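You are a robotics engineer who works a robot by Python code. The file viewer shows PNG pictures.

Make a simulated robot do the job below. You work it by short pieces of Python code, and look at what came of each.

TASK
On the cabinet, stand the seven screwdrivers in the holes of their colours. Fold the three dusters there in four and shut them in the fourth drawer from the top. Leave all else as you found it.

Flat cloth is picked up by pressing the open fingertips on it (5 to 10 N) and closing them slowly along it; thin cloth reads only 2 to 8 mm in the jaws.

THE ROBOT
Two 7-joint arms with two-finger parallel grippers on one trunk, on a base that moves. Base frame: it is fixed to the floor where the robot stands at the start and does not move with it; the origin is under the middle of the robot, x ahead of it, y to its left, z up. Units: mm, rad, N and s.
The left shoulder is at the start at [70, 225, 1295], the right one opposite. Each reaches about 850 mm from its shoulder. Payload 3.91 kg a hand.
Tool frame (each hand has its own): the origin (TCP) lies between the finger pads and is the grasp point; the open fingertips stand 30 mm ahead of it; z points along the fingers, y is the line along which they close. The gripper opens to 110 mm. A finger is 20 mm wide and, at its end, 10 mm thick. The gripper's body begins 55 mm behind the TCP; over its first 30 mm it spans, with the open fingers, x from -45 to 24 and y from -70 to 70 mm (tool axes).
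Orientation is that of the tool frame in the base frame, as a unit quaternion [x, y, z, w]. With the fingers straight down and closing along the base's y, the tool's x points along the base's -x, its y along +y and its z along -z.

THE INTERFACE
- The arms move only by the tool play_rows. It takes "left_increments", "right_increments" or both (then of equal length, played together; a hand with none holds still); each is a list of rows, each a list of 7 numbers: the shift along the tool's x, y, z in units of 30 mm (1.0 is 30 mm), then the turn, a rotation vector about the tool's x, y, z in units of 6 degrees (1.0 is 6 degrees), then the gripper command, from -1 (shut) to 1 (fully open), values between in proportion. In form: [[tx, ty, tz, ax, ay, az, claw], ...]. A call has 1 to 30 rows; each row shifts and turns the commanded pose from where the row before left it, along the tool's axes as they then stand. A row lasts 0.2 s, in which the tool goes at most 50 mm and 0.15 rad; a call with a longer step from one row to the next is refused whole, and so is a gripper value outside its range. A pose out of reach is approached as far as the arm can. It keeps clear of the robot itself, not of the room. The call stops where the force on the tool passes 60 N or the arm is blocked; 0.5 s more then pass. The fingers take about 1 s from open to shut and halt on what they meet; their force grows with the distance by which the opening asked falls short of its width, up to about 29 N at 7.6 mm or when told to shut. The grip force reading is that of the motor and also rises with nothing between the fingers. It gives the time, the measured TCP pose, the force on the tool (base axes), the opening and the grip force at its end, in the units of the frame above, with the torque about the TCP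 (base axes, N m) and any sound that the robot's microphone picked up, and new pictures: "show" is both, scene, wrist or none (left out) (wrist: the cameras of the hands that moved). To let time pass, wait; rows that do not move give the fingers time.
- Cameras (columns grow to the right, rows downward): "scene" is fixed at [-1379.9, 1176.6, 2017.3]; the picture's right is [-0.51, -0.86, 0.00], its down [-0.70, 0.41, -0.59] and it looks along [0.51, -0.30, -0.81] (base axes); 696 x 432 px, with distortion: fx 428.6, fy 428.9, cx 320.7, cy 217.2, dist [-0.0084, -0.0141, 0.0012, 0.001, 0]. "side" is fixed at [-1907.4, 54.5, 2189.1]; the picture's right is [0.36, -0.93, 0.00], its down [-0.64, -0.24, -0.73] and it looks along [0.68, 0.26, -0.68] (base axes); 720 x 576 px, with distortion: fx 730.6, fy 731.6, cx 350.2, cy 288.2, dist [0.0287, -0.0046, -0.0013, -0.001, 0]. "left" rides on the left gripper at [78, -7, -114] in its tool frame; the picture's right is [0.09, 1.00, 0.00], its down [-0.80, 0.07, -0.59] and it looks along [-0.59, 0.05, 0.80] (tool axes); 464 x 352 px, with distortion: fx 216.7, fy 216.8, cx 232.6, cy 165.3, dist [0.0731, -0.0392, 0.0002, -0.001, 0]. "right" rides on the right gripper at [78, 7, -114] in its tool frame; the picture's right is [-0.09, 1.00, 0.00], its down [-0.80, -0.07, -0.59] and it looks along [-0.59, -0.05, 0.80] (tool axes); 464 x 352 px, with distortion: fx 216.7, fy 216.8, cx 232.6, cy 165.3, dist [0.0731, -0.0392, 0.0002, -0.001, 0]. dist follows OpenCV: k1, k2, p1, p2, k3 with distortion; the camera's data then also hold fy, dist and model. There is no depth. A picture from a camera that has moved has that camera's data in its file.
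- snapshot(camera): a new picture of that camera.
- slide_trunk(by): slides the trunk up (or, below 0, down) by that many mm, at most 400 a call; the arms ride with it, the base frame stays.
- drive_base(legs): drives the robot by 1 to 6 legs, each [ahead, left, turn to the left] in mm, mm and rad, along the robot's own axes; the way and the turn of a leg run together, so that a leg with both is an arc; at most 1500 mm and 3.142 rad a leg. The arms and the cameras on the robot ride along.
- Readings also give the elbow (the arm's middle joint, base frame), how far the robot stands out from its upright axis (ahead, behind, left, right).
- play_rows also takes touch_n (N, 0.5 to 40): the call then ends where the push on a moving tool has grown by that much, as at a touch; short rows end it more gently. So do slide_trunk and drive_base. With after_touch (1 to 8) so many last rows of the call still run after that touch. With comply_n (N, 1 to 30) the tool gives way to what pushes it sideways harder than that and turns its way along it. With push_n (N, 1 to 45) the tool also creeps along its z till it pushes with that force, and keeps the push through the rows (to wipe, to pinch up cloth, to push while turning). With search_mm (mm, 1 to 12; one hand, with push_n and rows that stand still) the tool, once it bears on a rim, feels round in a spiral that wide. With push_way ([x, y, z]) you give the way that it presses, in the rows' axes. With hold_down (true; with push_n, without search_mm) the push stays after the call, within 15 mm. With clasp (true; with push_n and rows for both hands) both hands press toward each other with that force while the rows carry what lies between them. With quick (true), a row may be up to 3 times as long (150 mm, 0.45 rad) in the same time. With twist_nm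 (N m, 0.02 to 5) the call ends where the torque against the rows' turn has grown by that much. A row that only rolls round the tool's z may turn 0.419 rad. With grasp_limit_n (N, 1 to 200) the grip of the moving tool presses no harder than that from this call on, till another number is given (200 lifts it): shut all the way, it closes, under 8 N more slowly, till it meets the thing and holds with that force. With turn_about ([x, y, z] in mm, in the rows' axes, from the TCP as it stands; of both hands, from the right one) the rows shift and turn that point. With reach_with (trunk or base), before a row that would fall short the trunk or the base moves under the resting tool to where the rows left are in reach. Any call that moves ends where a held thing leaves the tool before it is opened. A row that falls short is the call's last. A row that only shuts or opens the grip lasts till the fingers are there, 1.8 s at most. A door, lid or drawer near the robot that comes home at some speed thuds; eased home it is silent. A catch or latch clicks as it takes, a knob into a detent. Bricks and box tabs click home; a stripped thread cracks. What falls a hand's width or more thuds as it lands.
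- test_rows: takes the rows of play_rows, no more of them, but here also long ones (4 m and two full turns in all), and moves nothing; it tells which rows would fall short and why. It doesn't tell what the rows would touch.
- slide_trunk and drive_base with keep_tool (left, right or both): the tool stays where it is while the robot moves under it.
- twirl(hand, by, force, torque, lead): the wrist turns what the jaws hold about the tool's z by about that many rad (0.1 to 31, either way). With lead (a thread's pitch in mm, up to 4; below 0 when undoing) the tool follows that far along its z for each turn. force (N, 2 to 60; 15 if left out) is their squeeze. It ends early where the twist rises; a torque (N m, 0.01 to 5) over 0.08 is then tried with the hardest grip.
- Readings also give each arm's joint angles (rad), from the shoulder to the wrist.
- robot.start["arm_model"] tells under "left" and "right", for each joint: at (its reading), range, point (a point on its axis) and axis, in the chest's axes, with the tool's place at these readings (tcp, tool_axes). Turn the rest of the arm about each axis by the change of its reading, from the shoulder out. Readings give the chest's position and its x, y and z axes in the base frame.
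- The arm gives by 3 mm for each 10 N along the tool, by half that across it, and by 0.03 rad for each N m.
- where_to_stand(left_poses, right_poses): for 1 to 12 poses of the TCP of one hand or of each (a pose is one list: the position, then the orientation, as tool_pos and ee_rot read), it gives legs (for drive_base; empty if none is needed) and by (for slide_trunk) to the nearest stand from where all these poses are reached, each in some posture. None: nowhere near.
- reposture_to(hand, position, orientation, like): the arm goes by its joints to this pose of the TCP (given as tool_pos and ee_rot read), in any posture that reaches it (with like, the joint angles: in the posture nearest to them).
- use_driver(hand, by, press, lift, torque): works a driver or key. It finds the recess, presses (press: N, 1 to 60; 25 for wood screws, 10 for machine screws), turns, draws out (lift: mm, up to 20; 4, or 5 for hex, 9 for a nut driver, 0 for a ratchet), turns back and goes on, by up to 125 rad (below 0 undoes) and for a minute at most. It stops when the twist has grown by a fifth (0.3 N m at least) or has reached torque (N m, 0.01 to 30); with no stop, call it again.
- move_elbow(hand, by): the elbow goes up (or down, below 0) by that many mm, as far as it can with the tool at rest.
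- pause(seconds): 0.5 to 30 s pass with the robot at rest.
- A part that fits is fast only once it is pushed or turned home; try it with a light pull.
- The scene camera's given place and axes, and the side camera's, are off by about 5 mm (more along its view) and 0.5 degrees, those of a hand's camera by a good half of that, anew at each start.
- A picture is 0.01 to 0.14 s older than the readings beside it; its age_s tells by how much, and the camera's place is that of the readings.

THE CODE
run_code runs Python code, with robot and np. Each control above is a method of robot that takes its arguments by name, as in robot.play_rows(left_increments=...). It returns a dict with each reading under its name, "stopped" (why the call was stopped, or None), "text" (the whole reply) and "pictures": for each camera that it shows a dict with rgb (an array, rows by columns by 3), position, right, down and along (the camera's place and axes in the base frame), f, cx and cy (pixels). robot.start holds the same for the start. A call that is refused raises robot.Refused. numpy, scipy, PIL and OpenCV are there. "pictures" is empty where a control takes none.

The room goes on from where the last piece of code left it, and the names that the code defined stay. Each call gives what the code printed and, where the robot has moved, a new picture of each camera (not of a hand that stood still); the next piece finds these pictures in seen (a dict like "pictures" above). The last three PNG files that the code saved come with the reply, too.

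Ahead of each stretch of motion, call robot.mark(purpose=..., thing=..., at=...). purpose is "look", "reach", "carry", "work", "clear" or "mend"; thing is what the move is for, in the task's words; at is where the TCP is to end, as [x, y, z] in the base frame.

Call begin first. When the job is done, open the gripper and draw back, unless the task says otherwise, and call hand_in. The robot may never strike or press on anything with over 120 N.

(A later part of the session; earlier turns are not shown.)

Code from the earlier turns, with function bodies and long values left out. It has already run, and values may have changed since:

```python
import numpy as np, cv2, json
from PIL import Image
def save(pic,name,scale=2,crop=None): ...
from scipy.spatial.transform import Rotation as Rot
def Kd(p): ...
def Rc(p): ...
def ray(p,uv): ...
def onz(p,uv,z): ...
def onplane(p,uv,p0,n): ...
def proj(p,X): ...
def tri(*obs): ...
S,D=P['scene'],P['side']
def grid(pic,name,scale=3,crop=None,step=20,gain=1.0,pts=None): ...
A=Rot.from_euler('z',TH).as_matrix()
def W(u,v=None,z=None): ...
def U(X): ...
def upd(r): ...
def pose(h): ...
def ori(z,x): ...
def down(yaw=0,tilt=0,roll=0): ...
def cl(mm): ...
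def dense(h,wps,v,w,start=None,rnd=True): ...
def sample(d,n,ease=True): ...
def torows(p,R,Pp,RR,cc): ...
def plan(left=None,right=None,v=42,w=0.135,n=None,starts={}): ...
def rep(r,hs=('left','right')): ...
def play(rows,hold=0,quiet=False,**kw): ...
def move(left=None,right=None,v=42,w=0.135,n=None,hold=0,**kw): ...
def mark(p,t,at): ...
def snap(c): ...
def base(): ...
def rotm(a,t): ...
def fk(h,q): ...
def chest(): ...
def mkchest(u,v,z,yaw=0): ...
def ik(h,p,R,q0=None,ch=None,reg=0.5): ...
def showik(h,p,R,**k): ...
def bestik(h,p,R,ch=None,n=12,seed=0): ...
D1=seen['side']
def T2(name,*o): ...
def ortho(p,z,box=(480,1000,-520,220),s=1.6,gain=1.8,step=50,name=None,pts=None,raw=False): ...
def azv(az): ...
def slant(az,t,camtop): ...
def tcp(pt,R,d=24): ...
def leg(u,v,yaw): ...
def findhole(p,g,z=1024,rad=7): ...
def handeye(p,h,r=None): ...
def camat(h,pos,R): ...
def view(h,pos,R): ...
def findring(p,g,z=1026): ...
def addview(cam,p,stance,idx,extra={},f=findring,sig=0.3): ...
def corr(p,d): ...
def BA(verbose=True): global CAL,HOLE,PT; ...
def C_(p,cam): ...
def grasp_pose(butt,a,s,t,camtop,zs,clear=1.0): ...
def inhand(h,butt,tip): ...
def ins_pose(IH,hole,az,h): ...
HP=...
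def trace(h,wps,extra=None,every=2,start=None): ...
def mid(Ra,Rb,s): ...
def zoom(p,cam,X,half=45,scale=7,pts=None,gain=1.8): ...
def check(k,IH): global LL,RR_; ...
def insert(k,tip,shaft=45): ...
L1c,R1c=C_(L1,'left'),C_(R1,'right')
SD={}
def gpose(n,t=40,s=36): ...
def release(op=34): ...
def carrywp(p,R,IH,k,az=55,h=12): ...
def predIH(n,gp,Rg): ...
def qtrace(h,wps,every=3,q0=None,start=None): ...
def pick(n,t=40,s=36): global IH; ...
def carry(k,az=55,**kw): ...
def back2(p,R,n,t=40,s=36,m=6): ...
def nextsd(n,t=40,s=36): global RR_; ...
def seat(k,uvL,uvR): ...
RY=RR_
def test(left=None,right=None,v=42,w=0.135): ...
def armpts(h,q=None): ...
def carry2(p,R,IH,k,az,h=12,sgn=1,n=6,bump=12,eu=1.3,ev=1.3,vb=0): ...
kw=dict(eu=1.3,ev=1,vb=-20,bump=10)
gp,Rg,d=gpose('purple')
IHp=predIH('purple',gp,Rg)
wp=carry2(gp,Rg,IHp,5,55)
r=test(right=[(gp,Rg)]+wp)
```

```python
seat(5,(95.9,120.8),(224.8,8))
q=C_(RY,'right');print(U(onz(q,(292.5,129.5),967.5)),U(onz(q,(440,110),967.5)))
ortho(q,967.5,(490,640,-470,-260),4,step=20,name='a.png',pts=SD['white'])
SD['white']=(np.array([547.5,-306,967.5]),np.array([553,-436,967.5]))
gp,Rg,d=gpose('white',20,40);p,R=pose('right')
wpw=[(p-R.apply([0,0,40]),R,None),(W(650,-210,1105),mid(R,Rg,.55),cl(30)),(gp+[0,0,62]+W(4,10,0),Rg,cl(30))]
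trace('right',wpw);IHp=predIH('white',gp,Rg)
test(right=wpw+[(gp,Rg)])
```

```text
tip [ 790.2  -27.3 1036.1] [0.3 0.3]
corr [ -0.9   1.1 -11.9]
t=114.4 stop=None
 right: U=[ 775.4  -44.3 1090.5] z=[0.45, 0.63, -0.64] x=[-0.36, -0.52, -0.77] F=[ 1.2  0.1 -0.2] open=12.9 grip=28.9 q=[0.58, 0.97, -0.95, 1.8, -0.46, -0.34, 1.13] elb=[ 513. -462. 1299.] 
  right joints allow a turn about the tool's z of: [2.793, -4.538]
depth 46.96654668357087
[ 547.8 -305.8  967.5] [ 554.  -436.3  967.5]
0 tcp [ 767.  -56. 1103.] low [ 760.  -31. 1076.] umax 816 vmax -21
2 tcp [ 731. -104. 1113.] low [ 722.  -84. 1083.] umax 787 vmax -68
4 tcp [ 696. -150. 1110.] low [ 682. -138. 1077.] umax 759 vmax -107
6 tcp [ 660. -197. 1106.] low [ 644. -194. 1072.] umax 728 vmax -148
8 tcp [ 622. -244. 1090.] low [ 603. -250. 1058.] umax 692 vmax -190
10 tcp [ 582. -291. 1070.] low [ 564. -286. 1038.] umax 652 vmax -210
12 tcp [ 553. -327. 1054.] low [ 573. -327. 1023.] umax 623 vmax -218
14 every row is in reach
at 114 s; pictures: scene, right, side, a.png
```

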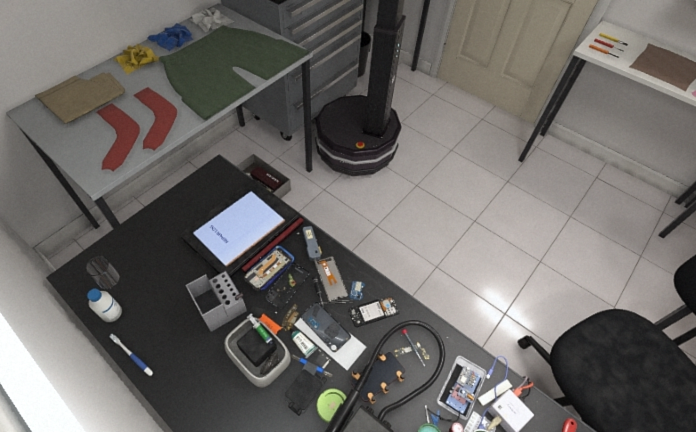

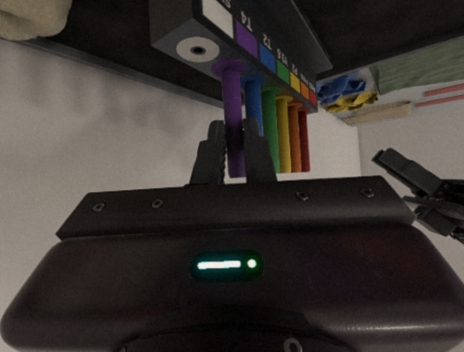

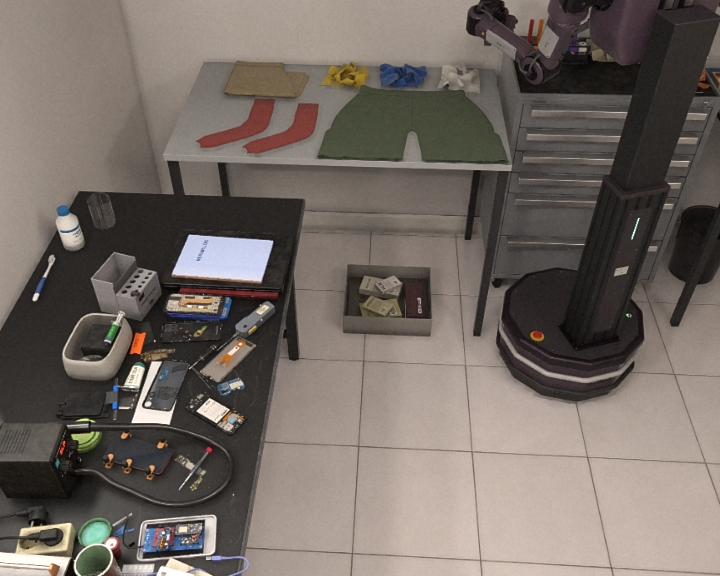

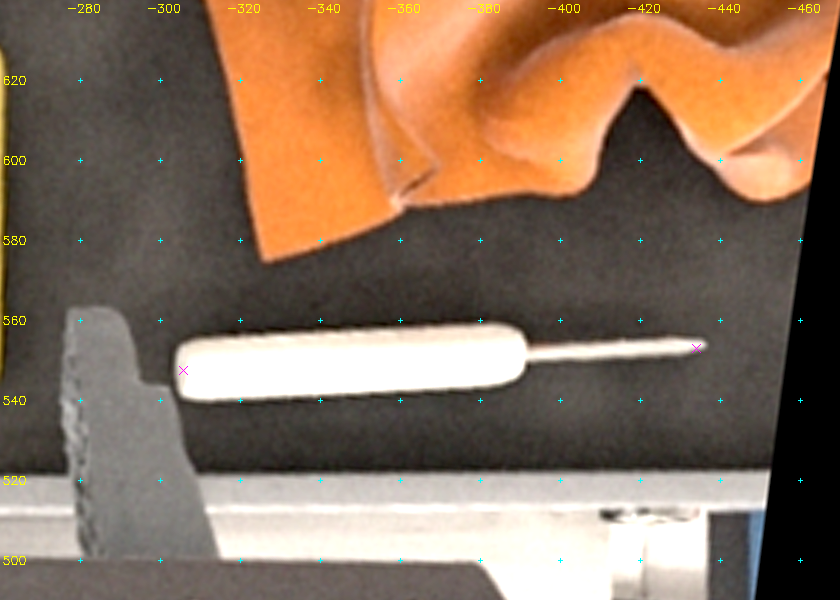

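```python
SD['white']=(np.array([547.8,-306,967.5]),np.array([554,-436,967.5]))
gp,Rg,d=gpose('white',20,40)
wpw[-1]=(gp+[0,0,55]+W(0,8,0),Rg,cl(26));wpw[1]=(wpw[1][0],wpw[1][1],cl(26))
release(26);mark('reach','white screwdriver',gp);move(right=wpw)
RR_=snap('right');ortho(C_(RR_,'right'),967.5,(490,700,-490,-260),4,step=20,name='a.png',pts=SD['white'])
IHp=predIH('white',gp,Rg)
def carryW(p,R,IH,az=50):
    ip,iR=ins_pose(IH,HOLE[6],az,12)
    return [(p+[0,0,45],R,None),(W(610,-270,1105),mid(R,iR,.3),None),(W(700,-160,1145),mid(R,iR,.7),None),(ip+[0,0,6],iR,None),(ip,iR,None)]
wp=carryW(gp,Rg,IHp);trace('right',wp,IHp,start=(gp,Rg));test(right=[(gp,Rg)]+wp)
```

```text
t=118.5 stop=None
 right: U=[ 548.6 -328.5 1046.1] z=[0.02, -0.34, -0.94] x=[0.05, -0.94, 0.34] F=[-0.6  1.5  2.1] open=25.8 grip=0.1 q=[1.44, 1.24, -2.05, 2.24, -1.46, -0.5, 1.37] elb=[ 528. -498. 1419.] 
  right joints allow a turn about the tool's z of: [1.571, -4.363]
0 tcp [ 549. -337. 1013.] low [ 569. -337.  982.] umax 619 vmax -228 obj [[548.0, -306.0, 988.0], [554.0, -436.0, 988.0]]
2 tcp [ 572. -312. 1062.] low [ 554. -307. 1030.] umax 640 vmax -232 obj [[574.0, -278.0, 1043.0], [572.0, -406.0, 1021.0]]
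4 tcp [ 603. -277. 1098.] low [ 586. -283. 1065.] umax 671 vmax -226 obj [[610.0, -239.0, 1087.0], [600.0, -358.0, 1036.0]]
6 tcp [ 638. -236. 1117.] low [ 623. -232. 1083.] umax 702 vmax -190 obj [[648.0, -198.0, 1117.0], [633.0, -300.0, 1038.0]]
8 tcp [ 673. -193. 1133.] low [ 662. -180. 1100.] umax 730 vmax -154 obj [[687.0, -157.0, 1142.0], [671.0, -236.0, 1040.0]]
10 tcp [ 709. -150. 1145.] low [ 702. -128. 1115.] umax 757 vmax -116 obj [[724.0, -118.0, 1163.0], [711.0, -170.0, 1044.0]]
12 tcp [ 747. -106. 1143.] low [ 650. -205. 1103.] umax 785 vmax -70 obj [[763.0, -82.0, 1169.0], [756.0, -103.0, 1041.0]]
14 tcp [ 772.  -77. 1135.] low [ 706. -189. 1076.] umax 808 vmax -40 obj [[788.0, -58.0, 1166.0], [788.0, -58.0, 1036.0]]
17 every row is in reach
at 118 s; pictures: scene, right, side, a.png
```

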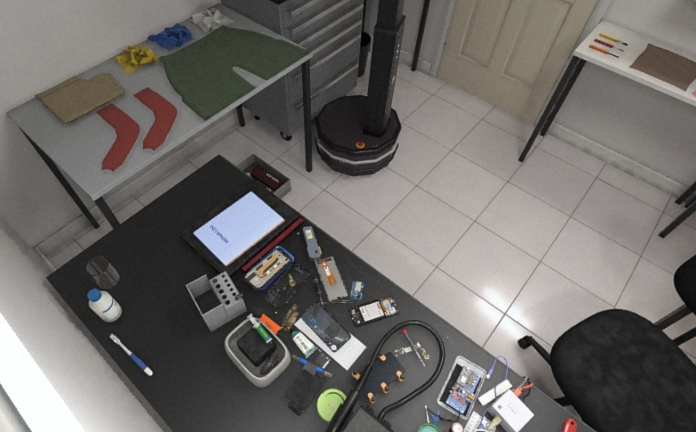

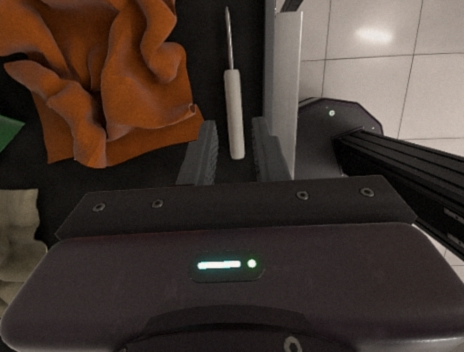

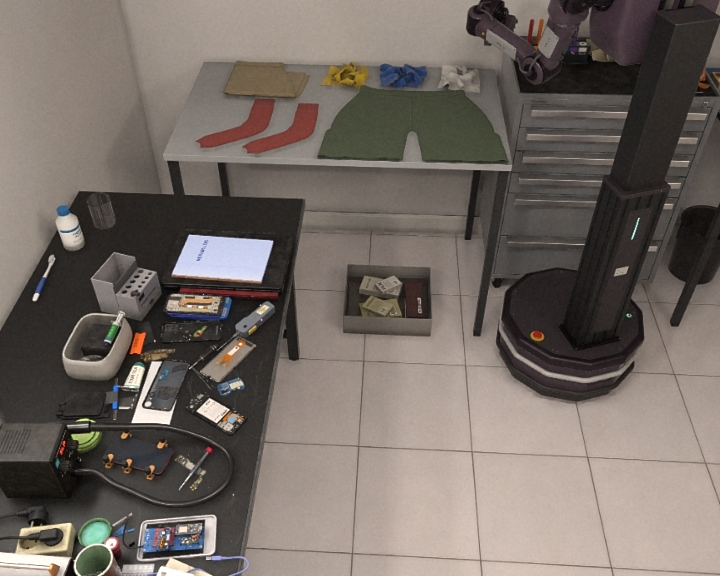

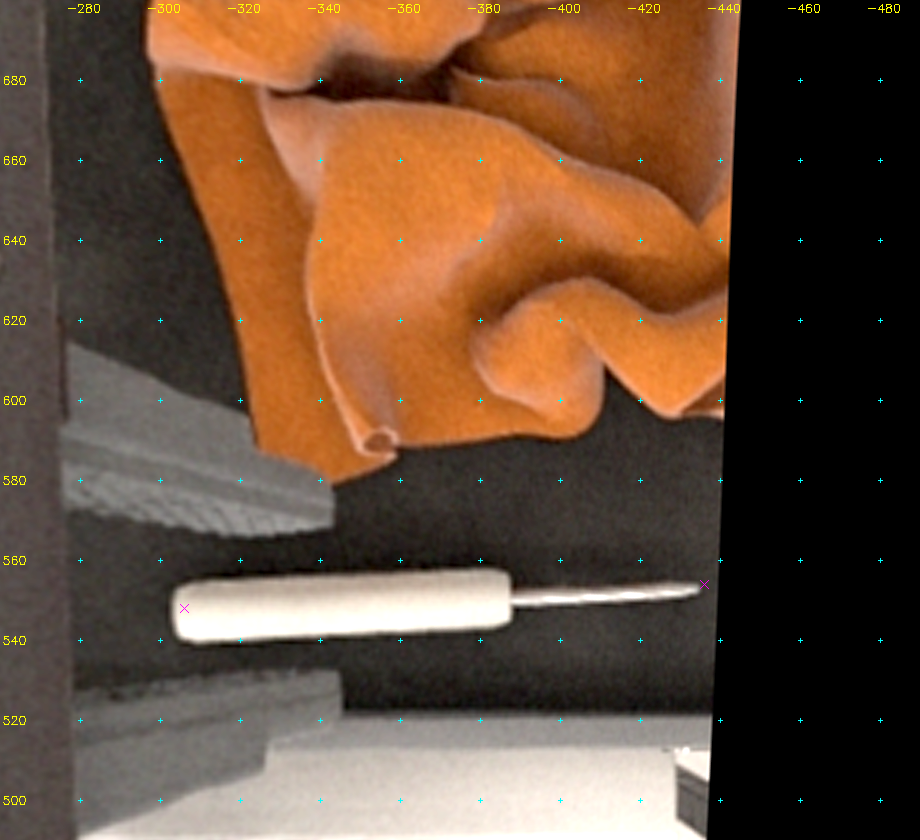

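```python
RW=RR_
SD['white']=(np.array([547.3,-305,967.5]),np.array([553,-435,967.5]))
gp,Rg,d=gpose('white',20,40);mark('reach','white screwdriver',gp)
r=move(right=[(gp+[0,0,16],Rg,cl(23),20),(gp,Rg,cl(23),6)]);assert not r['stopped']
assert abs(r['right_ft_force'][2])<6
r=play({'right_increments':[[0,0,0,0,0,0,-1]]});IH=inhand('right',*SD['white']);assert 9<r['right_opening']<17
p,R=pose('right');wp=carryW(p,R,IH);r=test(right=wp);assert 'every row' in r['text']
mark('carry','white screwdriver',wp[-1][0]);move(right=wp);check(6,IH)
```

```text
t=120.1 stop=None
 right: U=[ 548.8 -335.6  992.3] z=[0.02, -0.34, -0.94] x=[0.04, -0.94, 0.34] F=[-0.6 -0.3  2.2] open=22.8 grip=0.1 q=[1.31, 1.18, -2.09, 2.1, -1.29, -0.59, 1.28] elb=[ 537. -488. 1400.] 
  right joints allow a turn about the tool's z of: [1.745, -4.363]
t=120.8 stop=None
 right: U=[ 548.7 -335.4  992. ] z=[0.01, -0.34, -0.94] x=[0.03, -0.94, 0.34] F=[-1.4  0.1  0.7] open=12.9 grip=29.0 q=[1.3, 1.18, -2.09, 2.09, -1.29, -0.58, 1.28] elb=[ 537. -488. 1400.] 
  right joints allow a turn about the tool's z of: [1.745, -4.363]
in hand [-37.    0.3  12.6] [85.3 -0.6 57.1]
15 every row is in reach
t=124.4 stop=None
 right: U=[ 770.1  -75.4 1136.4] z=[0.6, 0.72, -0.34] x=[-0.22, -0.26, -0.94] F=[ 1.4  0.  -1.8] open=12.9 grip=29.3 q=[1.25, 1.19, -2.0, 1.94, 0.38, -0.23, 1.26] elb=[ 534. -490. 1395.] 
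  right joints allow a turn about the tool's z of: [1.745, -4.363]
tip [ 785.9  -56.6 1036.7] hole [ 788.   -58.1 1024.1] uvL [[81.18562463007402, 121.58960111603474], [77.55985646169512, 148.9857025562634], [69.40427550483645, 206.70741399405227], [83.00657608662405, 114.21398941218729]] uvR [[222.2878554237666, -17.32796903637015], [228.2051234868181, 61.46184357093654], [237.1879625449555, 181.89363346126368], [216.14014068917442, -42.34393745569042]]
at 124 s; pictures: scene, right, side, a.png
```

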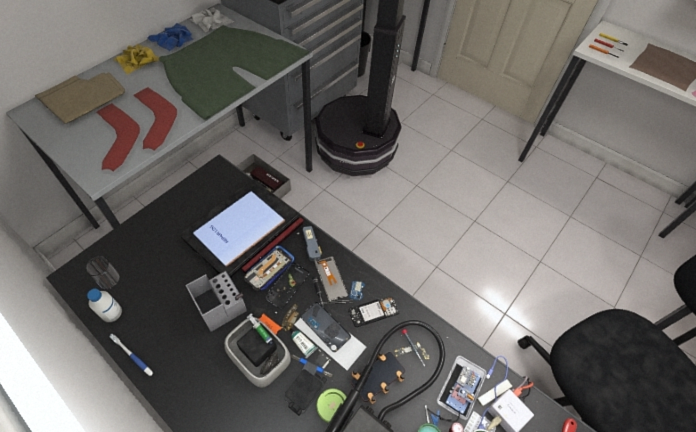

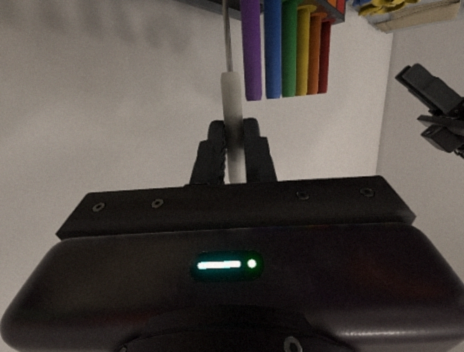

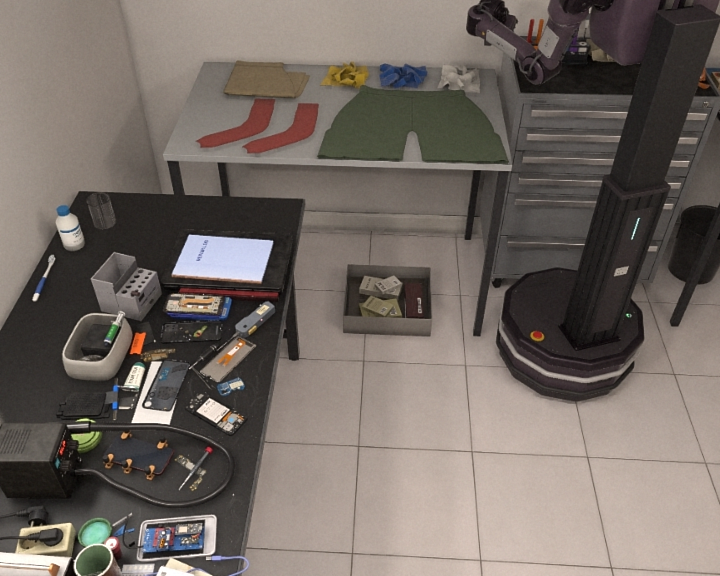

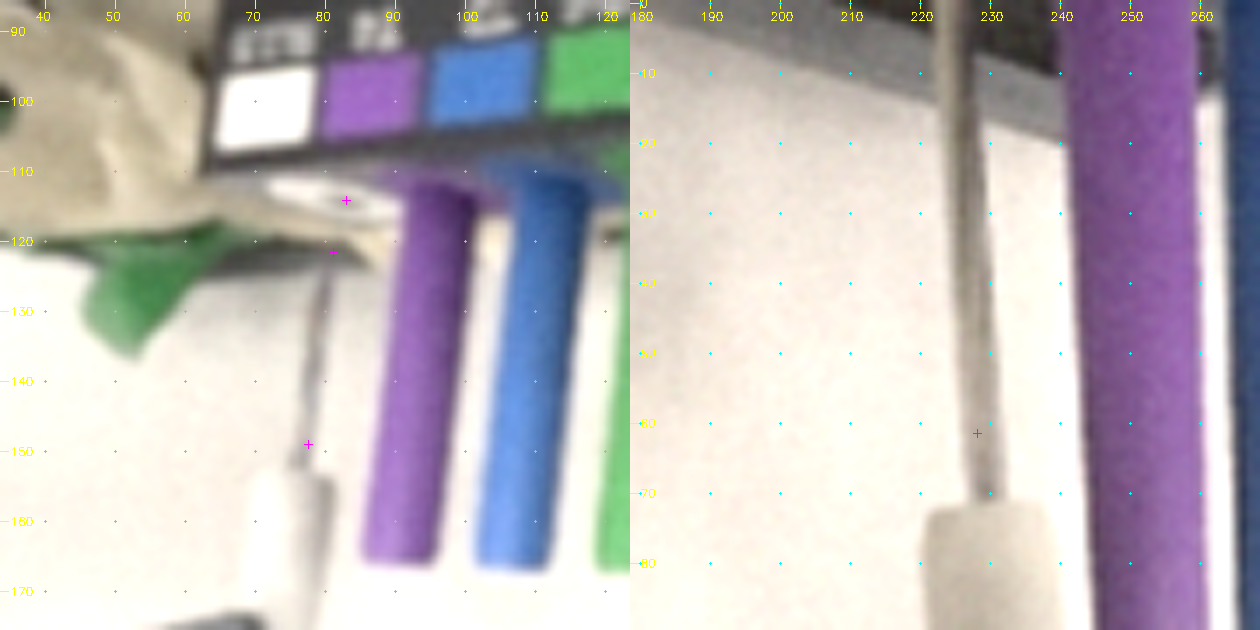

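```python
tip=T2('tip',(C_(LL,'left'),(80.5,122.3)),(C_(RR_,'right'),(223.1,-15.5)))
r=insert(6,tip,shaft=45)
LL=snap('left');grid(LL,'a.png',5,(0,60,230,200),gain=1.5)
```

```text
tip [ 785.2  -56.9 1038. ] [0.1 0.1]
corr [  2.8  -1.2 -13.9]
t=128.1 stop=None
 right: U=[ 773.4  -76.5 1074.4] z=[0.6, 0.72, -0.34] x=[-0.22, -0.27, -0.94] F=[ 2.1  0.6 -0.5] open=12.9 grip=28.8 q=[1.14, 1.06, -2.05, 1.76, 0.52, -0.18, 1.26] elb=[ 549. -464. 1367.] 
  right joints allow a turn about the tool's z of: [1.92, -4.363]
depth 48.13863854076021
at 128 s; pictures: scene, right, side, a.png
```

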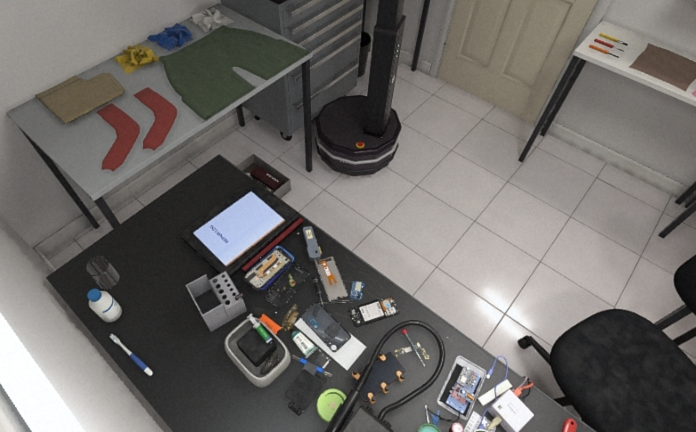

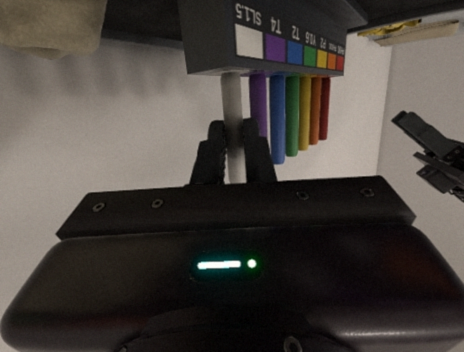

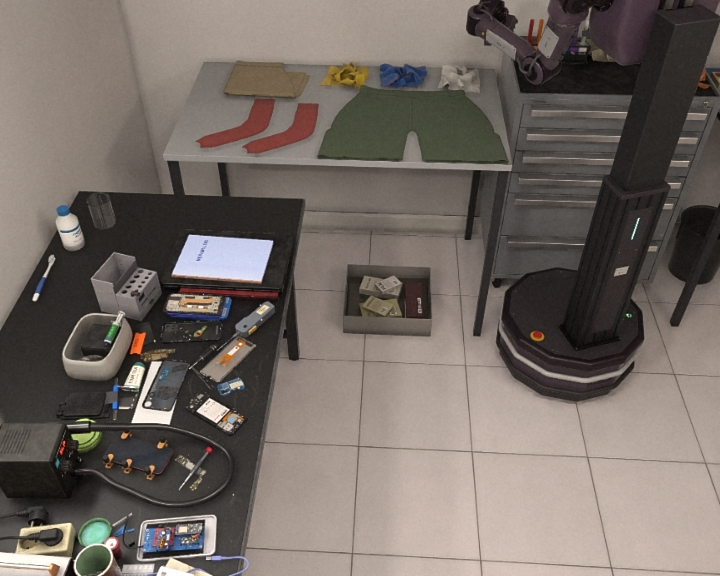

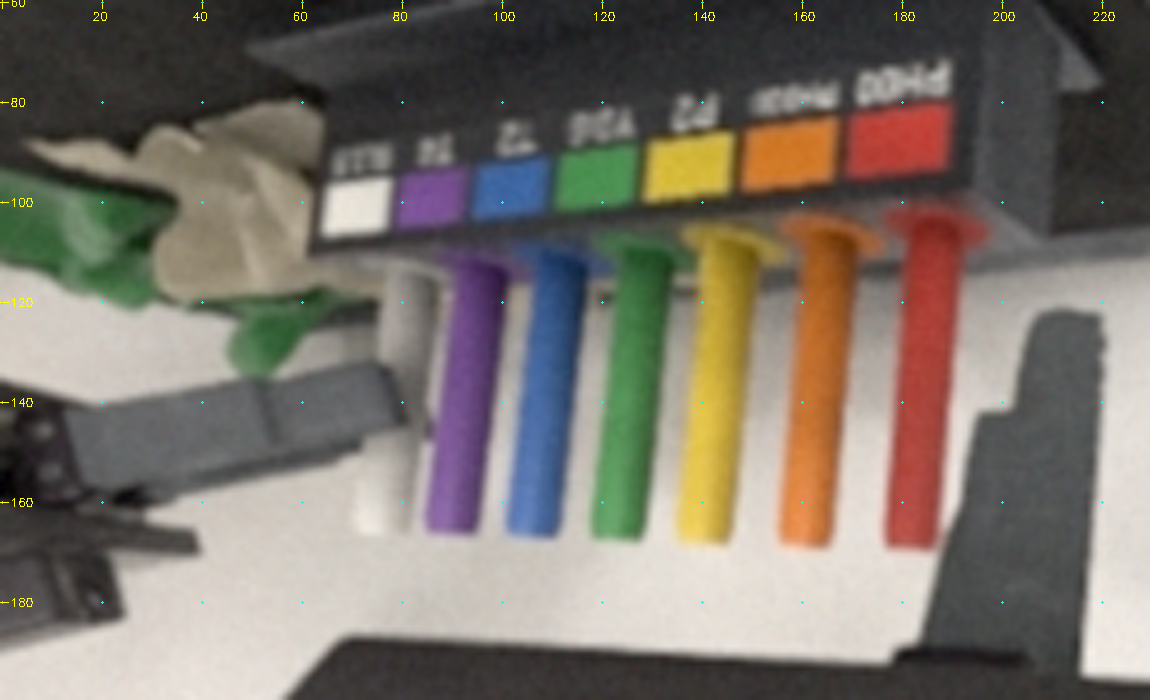

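```python
ortho(R1c,975,(540,960,-510,-80),2.6,step=50,name='a.png')
grid(RW,'b.png',4,(0,0,280,200),gain=1.8)
grid(RY,'c.png',5,(260,0,464,150),gain=1.6)
print([U(onz(S,q,z)) for z in(800,) for q in[(649,43),(630,67),(686,91)]])
```

```text
[array([ -873.3, -1063.3,   800. ]), array([-872.4, -780.4,  800. ]), array([-1129.1,  -776.2,   800. ])]
at 128 s; pictures: a.png, b.png, c.png
```

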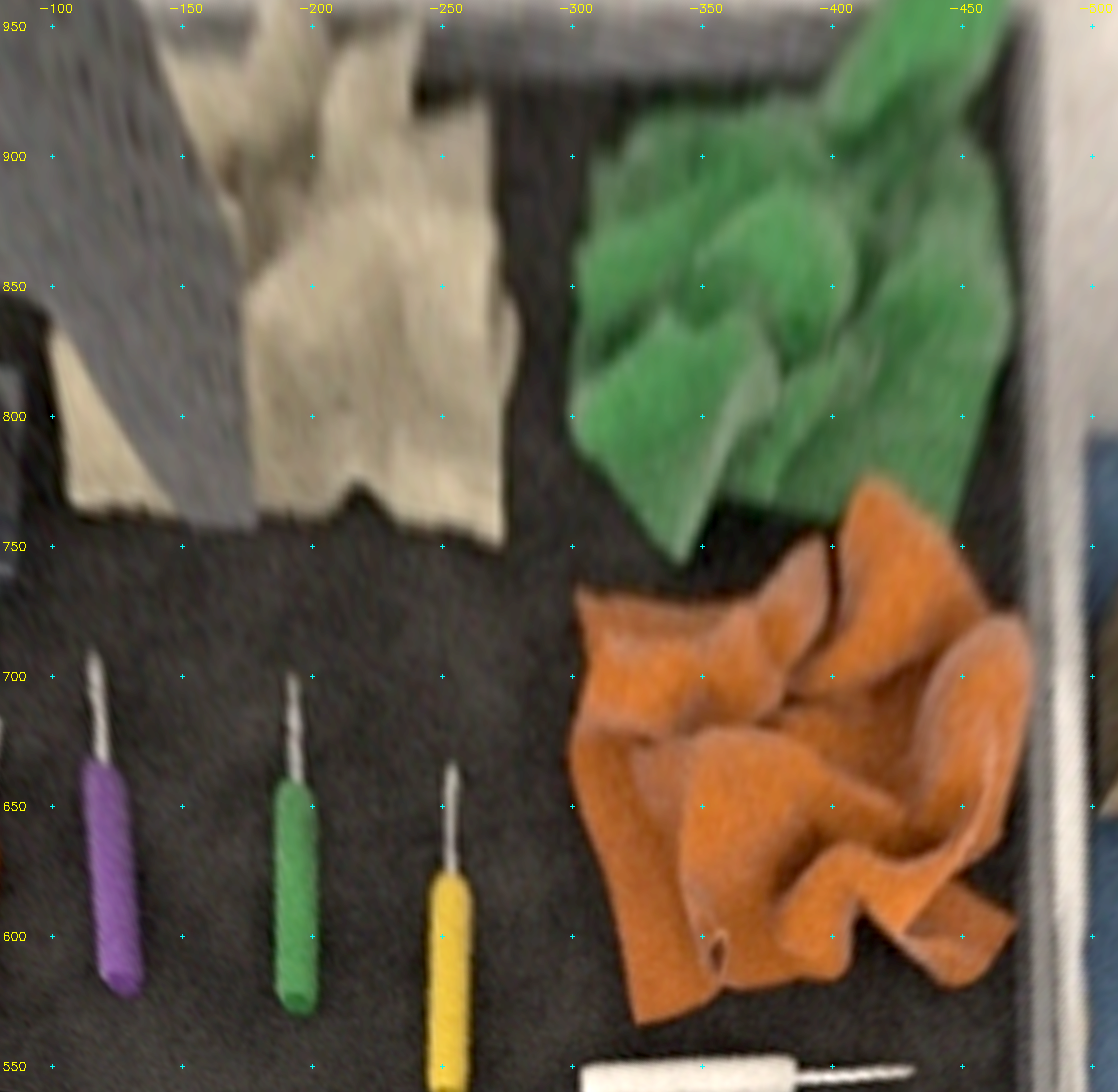

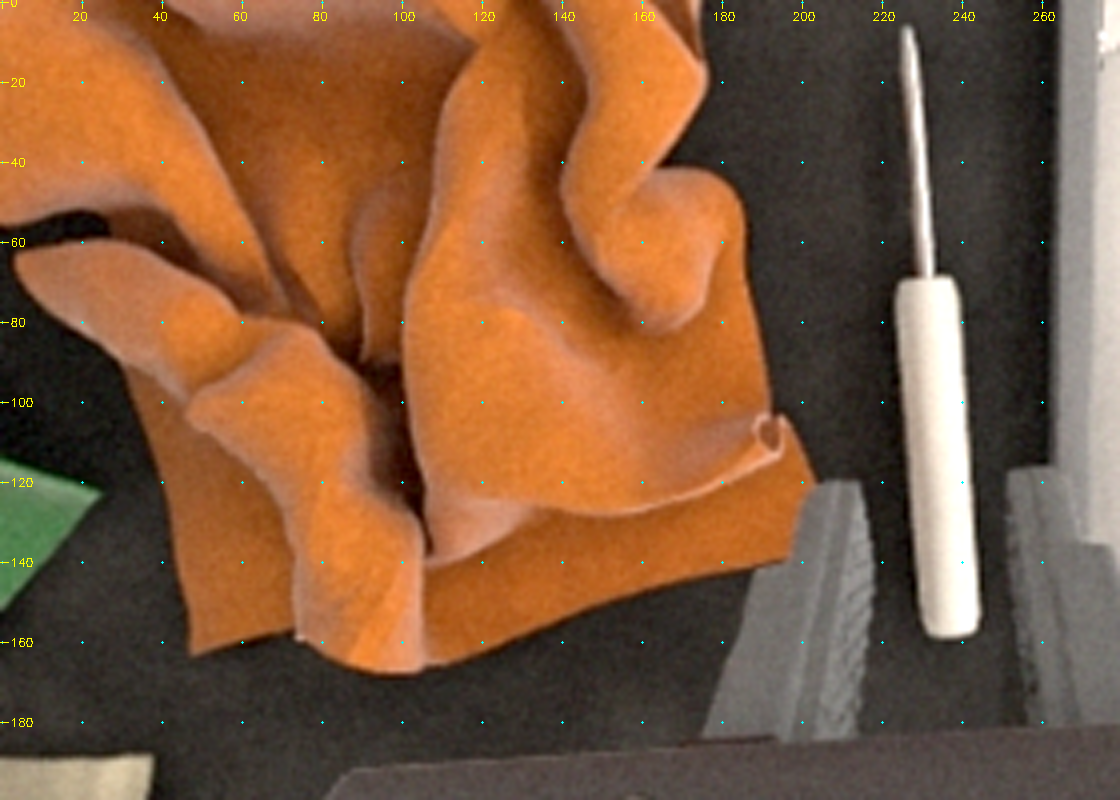

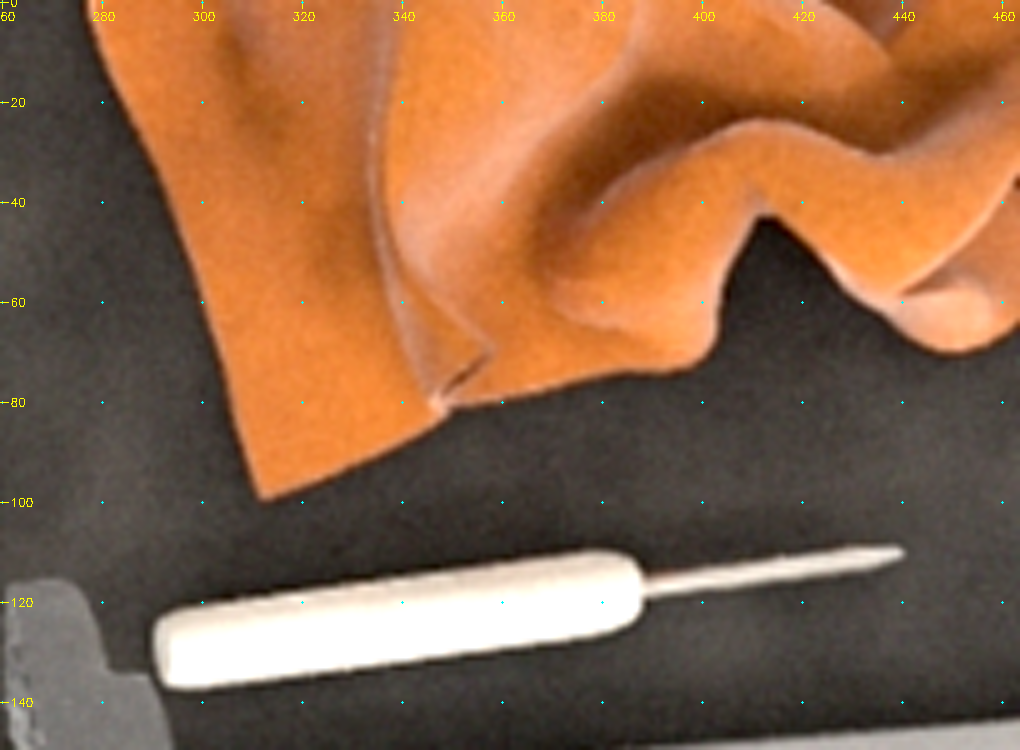

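```python
T2('rtable BL',(R1c,(187,137)),(D1,(712,68)))
def sweep(target,poses):
    (u0,v0),y0=base();l=leg(*target)
    for s in(0,.25,.5,.75,1):
        th=l[2]*s;k=1 if abs(th)<1e-5 else np.sin(th/2)/(th/2)
        d=Rot.from_euler('z',np.radians(y0)+th/2).apply([l[0]*s*k,l[1]*s*k,0]);Rz=Rot.from_euler('z',th)
        out=[]
        for p,R in poses:
            X=Rz.apply(U(R.apply(HP)+p)-[u0,v0,0])+[u0,v0,0]+d;t=Rz.apply(U(p)-[u0,v0,0])+[u0,v0,0]+d
            out.append((t.round().tolist(),'umax',X[:,0].max().round(),'zmin',X[:,2].min().round()))
        print(s,(d+[u0,v0,0]).round(),out)
p,R=pose('right');Rw=down(35,35)
wpr=[(p-R.apply([0,0,45]),R,None),(W(715,-170,1130),Rw,cl(40))]
sweep((90,-170,0),[pose('left'),wpr[-1][:2]]);test(right=wpr)
```

```text
rtable BL [ 852.8 -541.1  923.7] [20. 20.]
0 [185. -88.   0.] [([700.0, 245.0, 1105.0], 'umax', np.float64(735.0), 'zmin', np.float64(1078.0)), ([715.0, -170.0, 1130.0], 'umax', np.float64(760.0), 'zmin', np.float64(1100.0))]
0.25 [ 164. -112.    0.] [([706.0, 175.0, 1105.0], 'umax', np.float64(741.0), 'zmin', np.float64(1078.0)), ([685.0, -239.0, 1130.0], 'umax', np.float64(725.0), 'zmin', np.float64(1100.0))]
0.5 [ 141. -133.    0.] [([706.0, 105.0, 1105.0], 'umax', np.float64(741.0), 'zmin', np.float64(1078.0)), ([649.0, -306.0, 1130.0], 'umax', np.float64(683.0), 'zmin', np.float64(1100.0))]
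0.75 [ 116. -153.    0.] [([700.0, 36.0, 1105.0], 'umax', np.float64(740.0), 'zmin', np.float64(1078.0)), ([607.0, -368.0, 1130.0], 'umax', np.float64(638.0), 'zmin', np.float64(1100.0))]
1 [  90. -170.    0.] [([688.0, -33.0, 1105.0], 'umax', np.float64(733.0), 'zmin', np.float64(1078.0)), ([561.0, -428.0, 1130.0], 'umax', np.float64(590.0), 'zmin', np.float64(1100.0))]
7 every row is in reach
at 128 s; pictures: scene, side
```

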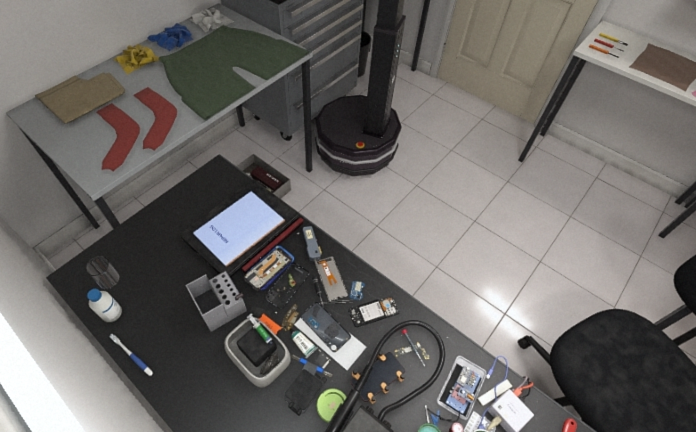

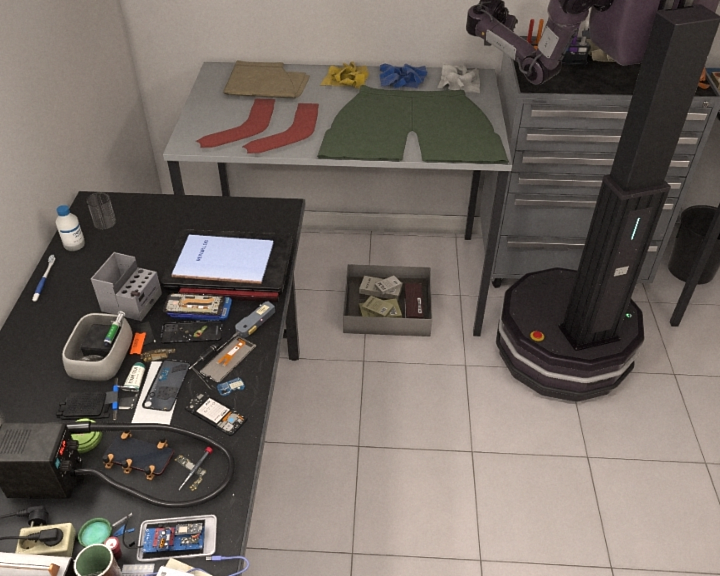

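```python
release(26);mark('clear','white screwdriver',wpr[-1][0]);move(right=wpr)
mark('reach','orange duster',W(561,-428,1130))
r=upd(robot.drive_base(legs=[leg(90,-170,0)]));rep(r);print(base())
def both():
    global Lc,Rc_
    Lc,Rc_=C_(snap('left'),'left'),C_(snap('right'),'right')
both()
grid(Lc,'a.png',3,(0,0,464,200),gain=1.8);grid(Rc_,'b.png',3,(0,0,464,200),gain=1.8)
```

```text
t=131.1 stop=None
 right: U=[ 715.1 -170.3 1129.5] z=[0.47, 0.34, -0.82] x=[-0.67, -0.47, -0.58] F=[ 0.9  1.4 -1.9] open=38.8 grip=0.0 q=[1.48, 1.39, -1.84, 2.19, -0.67, -0.47, 1.87] elb=[ 496. -524. 1431.] 
  right joints allow a turn about the tool's z of: [1.047, -4.887]
t=133.2 stop=None
 left: U=[ 685.4  -34.7 1105.7] z=[0.5, -0.55, -0.67] x=[-0.44, 0.5, -0.74] F=[ 2.7  0.6 -2.8] open=14.1 grip=0.0 q=[0.38, -0.09, 0.38, 1.47, -1.37, -1.0, 0.22] elb=[ 287.   36. 1172.]
 right: U=[ 556.6 -428.8 1129.6] z=[0.56, 0.16, -0.82] x=[-0.79, -0.21, -0.58] F=[ 0.7  0.5 -1. ] open=38.8 grip=0.1 q=[1.47, 1.39, -1.84, 2.19, -0.67, -0.47, 1.87] elb=[ 231. -685. 1431.] 
  
(array([  93.1, -168.5]), np.float64(-0.09774504364071734))
at 133 s; pictures: scene, right, left, side, a.png, b.png
```

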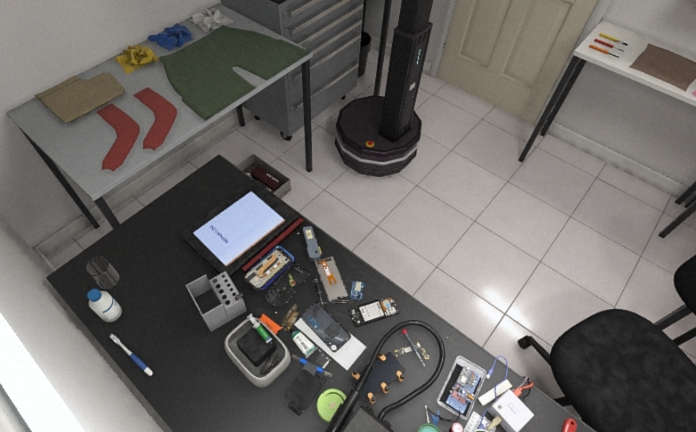

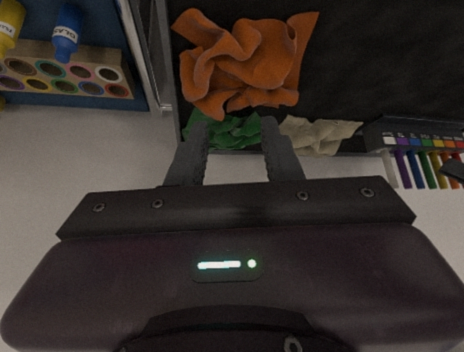

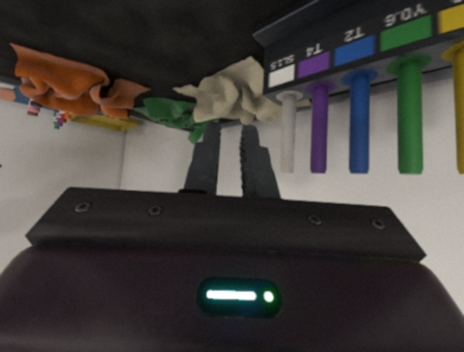

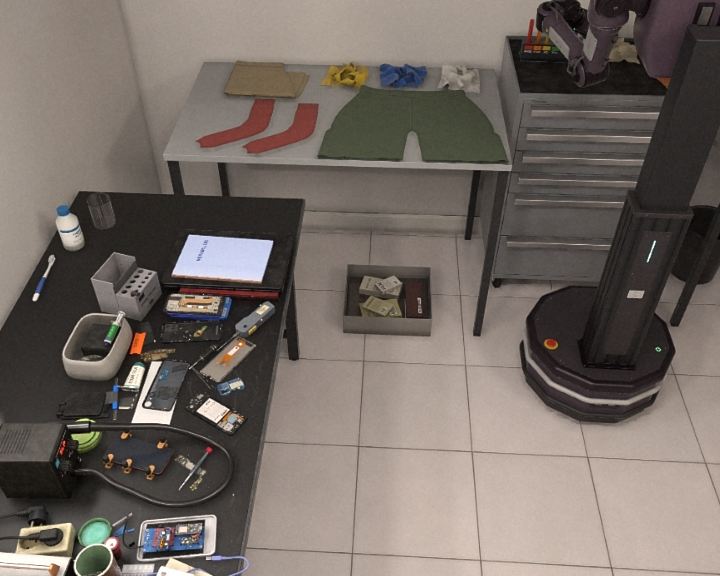

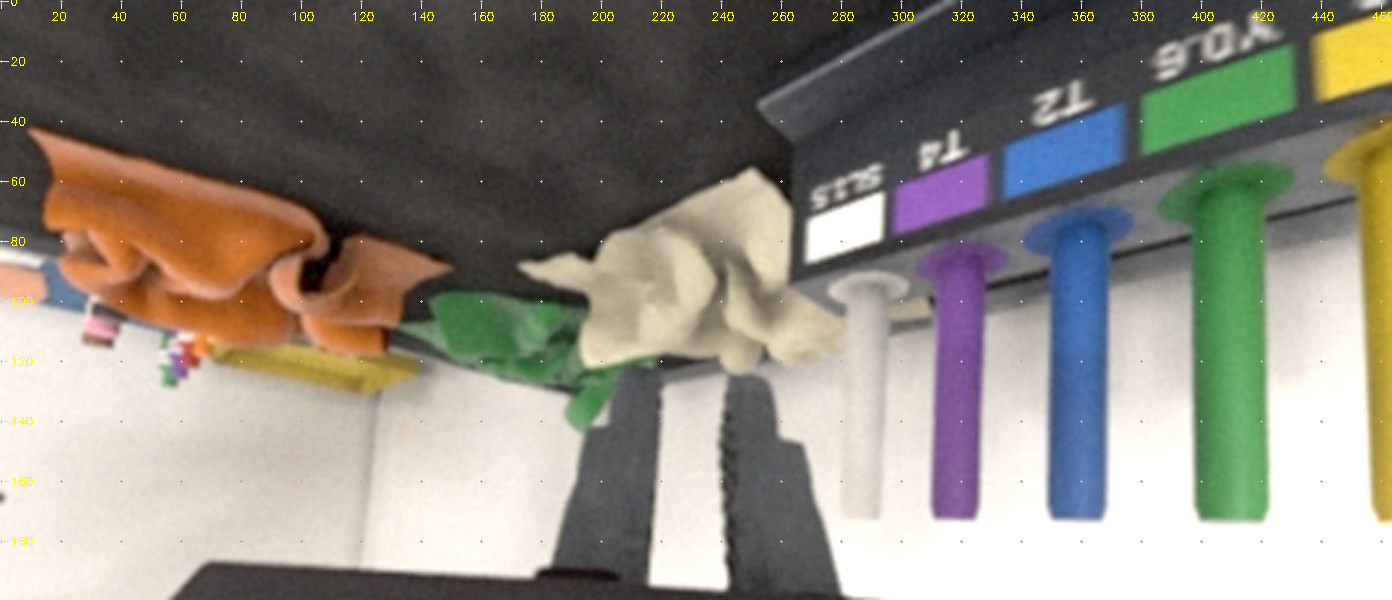

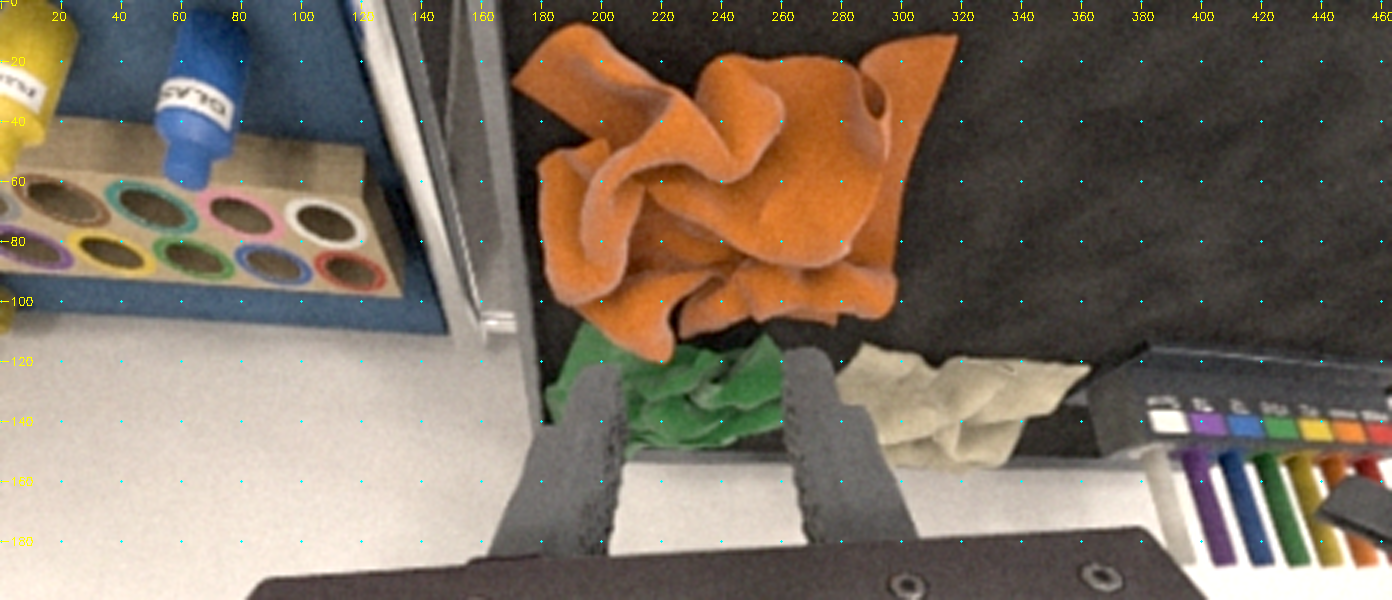

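```python
RYc,RWc=C_(RY,'right'),C_(RW,'right')
T2('A',(Rc_,(318.5,11.3)),(Lc,(9,42)),(RYc,(312,99.5)),(L1c,(37,45.5)))
T2('B',(Rc_,(279,107.5)),(Lc,(151,89)),(RWc,(47.5,162.5)))
T2('C',(Rc_,(171,26)),(R1c,(164,80.5)))
T2('pleat top',(Rc_,(293,40)),(RYc,(357,71)),(RWc,(192,113)))
T2('pleat foot',(Rc_,(286,21)),(RYc,(349,82)),(RWc,(195,103)))
T2('beige FR',(Rc_,(287,114.5)),(Lc,(172,88.3)),(R1c,(269,116.5)))
T2('beige FL',(Rc_,(362.5,122.5)),(Lc,(250,55.5)),(R1c,(342.5,110)))
T2('green FL',(Rc_,(256.5,111)),(Lc,(144,97)),(RWc,(25,123)))
Image.fromarray(np.hstack([ortho(Rc_,965,(540,780,-490,-280),3,step=20),ortho(Lc,965,(540,780,-490,-280),3,step=20)])).save('a.png')
```

```text
A [ 575.9 -327.   962.5] [0.8 0.9 0.7 0.8]
B [ 745.  -301.1  965.2] [1.7 0.4 1.8]
C [ 615.9 -476.8  961.4] [0.3 0.3]
pleat top [ 584.7 -353.3  994.9] [1.4 0.6 1.8]
pleat foot [ 585.8 -359.1  970.3] [0.4 0.7 0.4]
beige FR [ 768.6 -273.4  962.6] [1.  0.4 1.1]
beige FL [ 774.7 -104.1  968.2] [0.8 0.5 0.3]
green FL [ 751.6 -341.8  969. ] [2.5 1.8 2.4]
at 133 s; pictures: a.png
```

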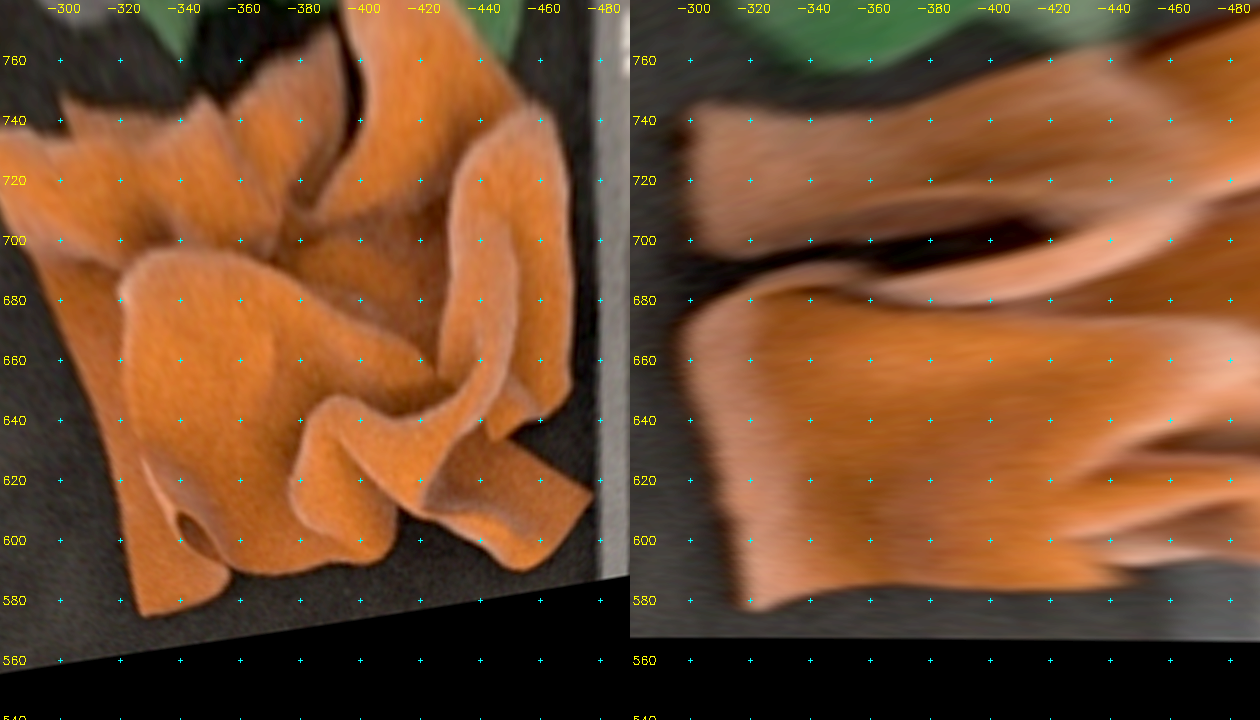

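```python
def nat(p,name,scale=3,gain=1.7,crop=(0,0,464,200)):
    x0,y0,x1,y1=crop;im=np.asarray(p['rgb'])[y0:y1,x0:x1].astype(float)
    im=(255*np.clip(im*gain/255,0,1)**0.8).astype(np.uint8);im=cv2.resize(im,None,fx=scale,fy=scale,interpolation=cv2.INTER_CUBIC)
    if name: Image.fromarray(im).save(name)
    return im
def lean(yaw,fwd=0,left=0):
    "fingers down with the given yaw, then leaned ahead (+u) and to the left (+v), in room axes"
    RA=Rot.from_matrix(A)
    return RA*Rot.from_euler('y',-np.radians(fwd))*Rot.from_euler('x',np.radians(left))*Rot.from_euler('z',np.radians(yaw))*Rot.from_quat([0,1,0,0])
RLb=lean(-90+10);RRb=lean(90,10,15)
pl,Rl=pose('left')
Lw=[(W(640,-150,1090),mid(Rl,RLb,.5),cl(36)),(W(600,-330,1042),RLb,cl(36))]
Rw_=[(W(590,-510,1075),RRb,cl(36))]
test(left=Lw+[(W(600,-330,992),RLb)],right=Rw_)
test(left=Lw,right=Rw_)
showik('left',W(600,-330,992),RLb);showik('right',*Rw_[0][:2])
```

```text
11 left hand would fall short: row 4, 5, 11 (row 4: the arm would meet the robot's body; short by 30.0 mm and 0.122 rad; no clear posture reaches the last pose from here; it does with the base 0.0 mm ahead and -100.0 to the left; it does with the tool turned by [-0.087, -0.244, 0.0] rad about the base axes; with reach_with the robot looks for a place from which the rows are in reach)
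11 left hand would fall short: row 10, 11 (row 10: the arm would meet the robot's body; short by 12.0 mm and 0.035 rad; no clear posture reaches the last pose from here; it does with the base 0.0 mm ahead and -100.0 to the left; it does with the tool turned by [-0.087, -0.244, 0.0] rad about the base axes; with reach_with the robot looks for a place from which the rows are in reach)
left [0.76, -0.38, -0.63, 0.63, -0.78, -1.31, 0.08] err 14.1 margin 0.00 elb [ 360.  -70. 1255.] wr [ 588. -315. 1182.]
right [1.46, 1.18, -1.81, 1.61, -0.97, 0.11, 0.41] err 0.0 margin 0.48 elb [ 290. -667. 1424.] wr [ 558. -559. 1256.]
at 133 s; pictures: scene, side
```

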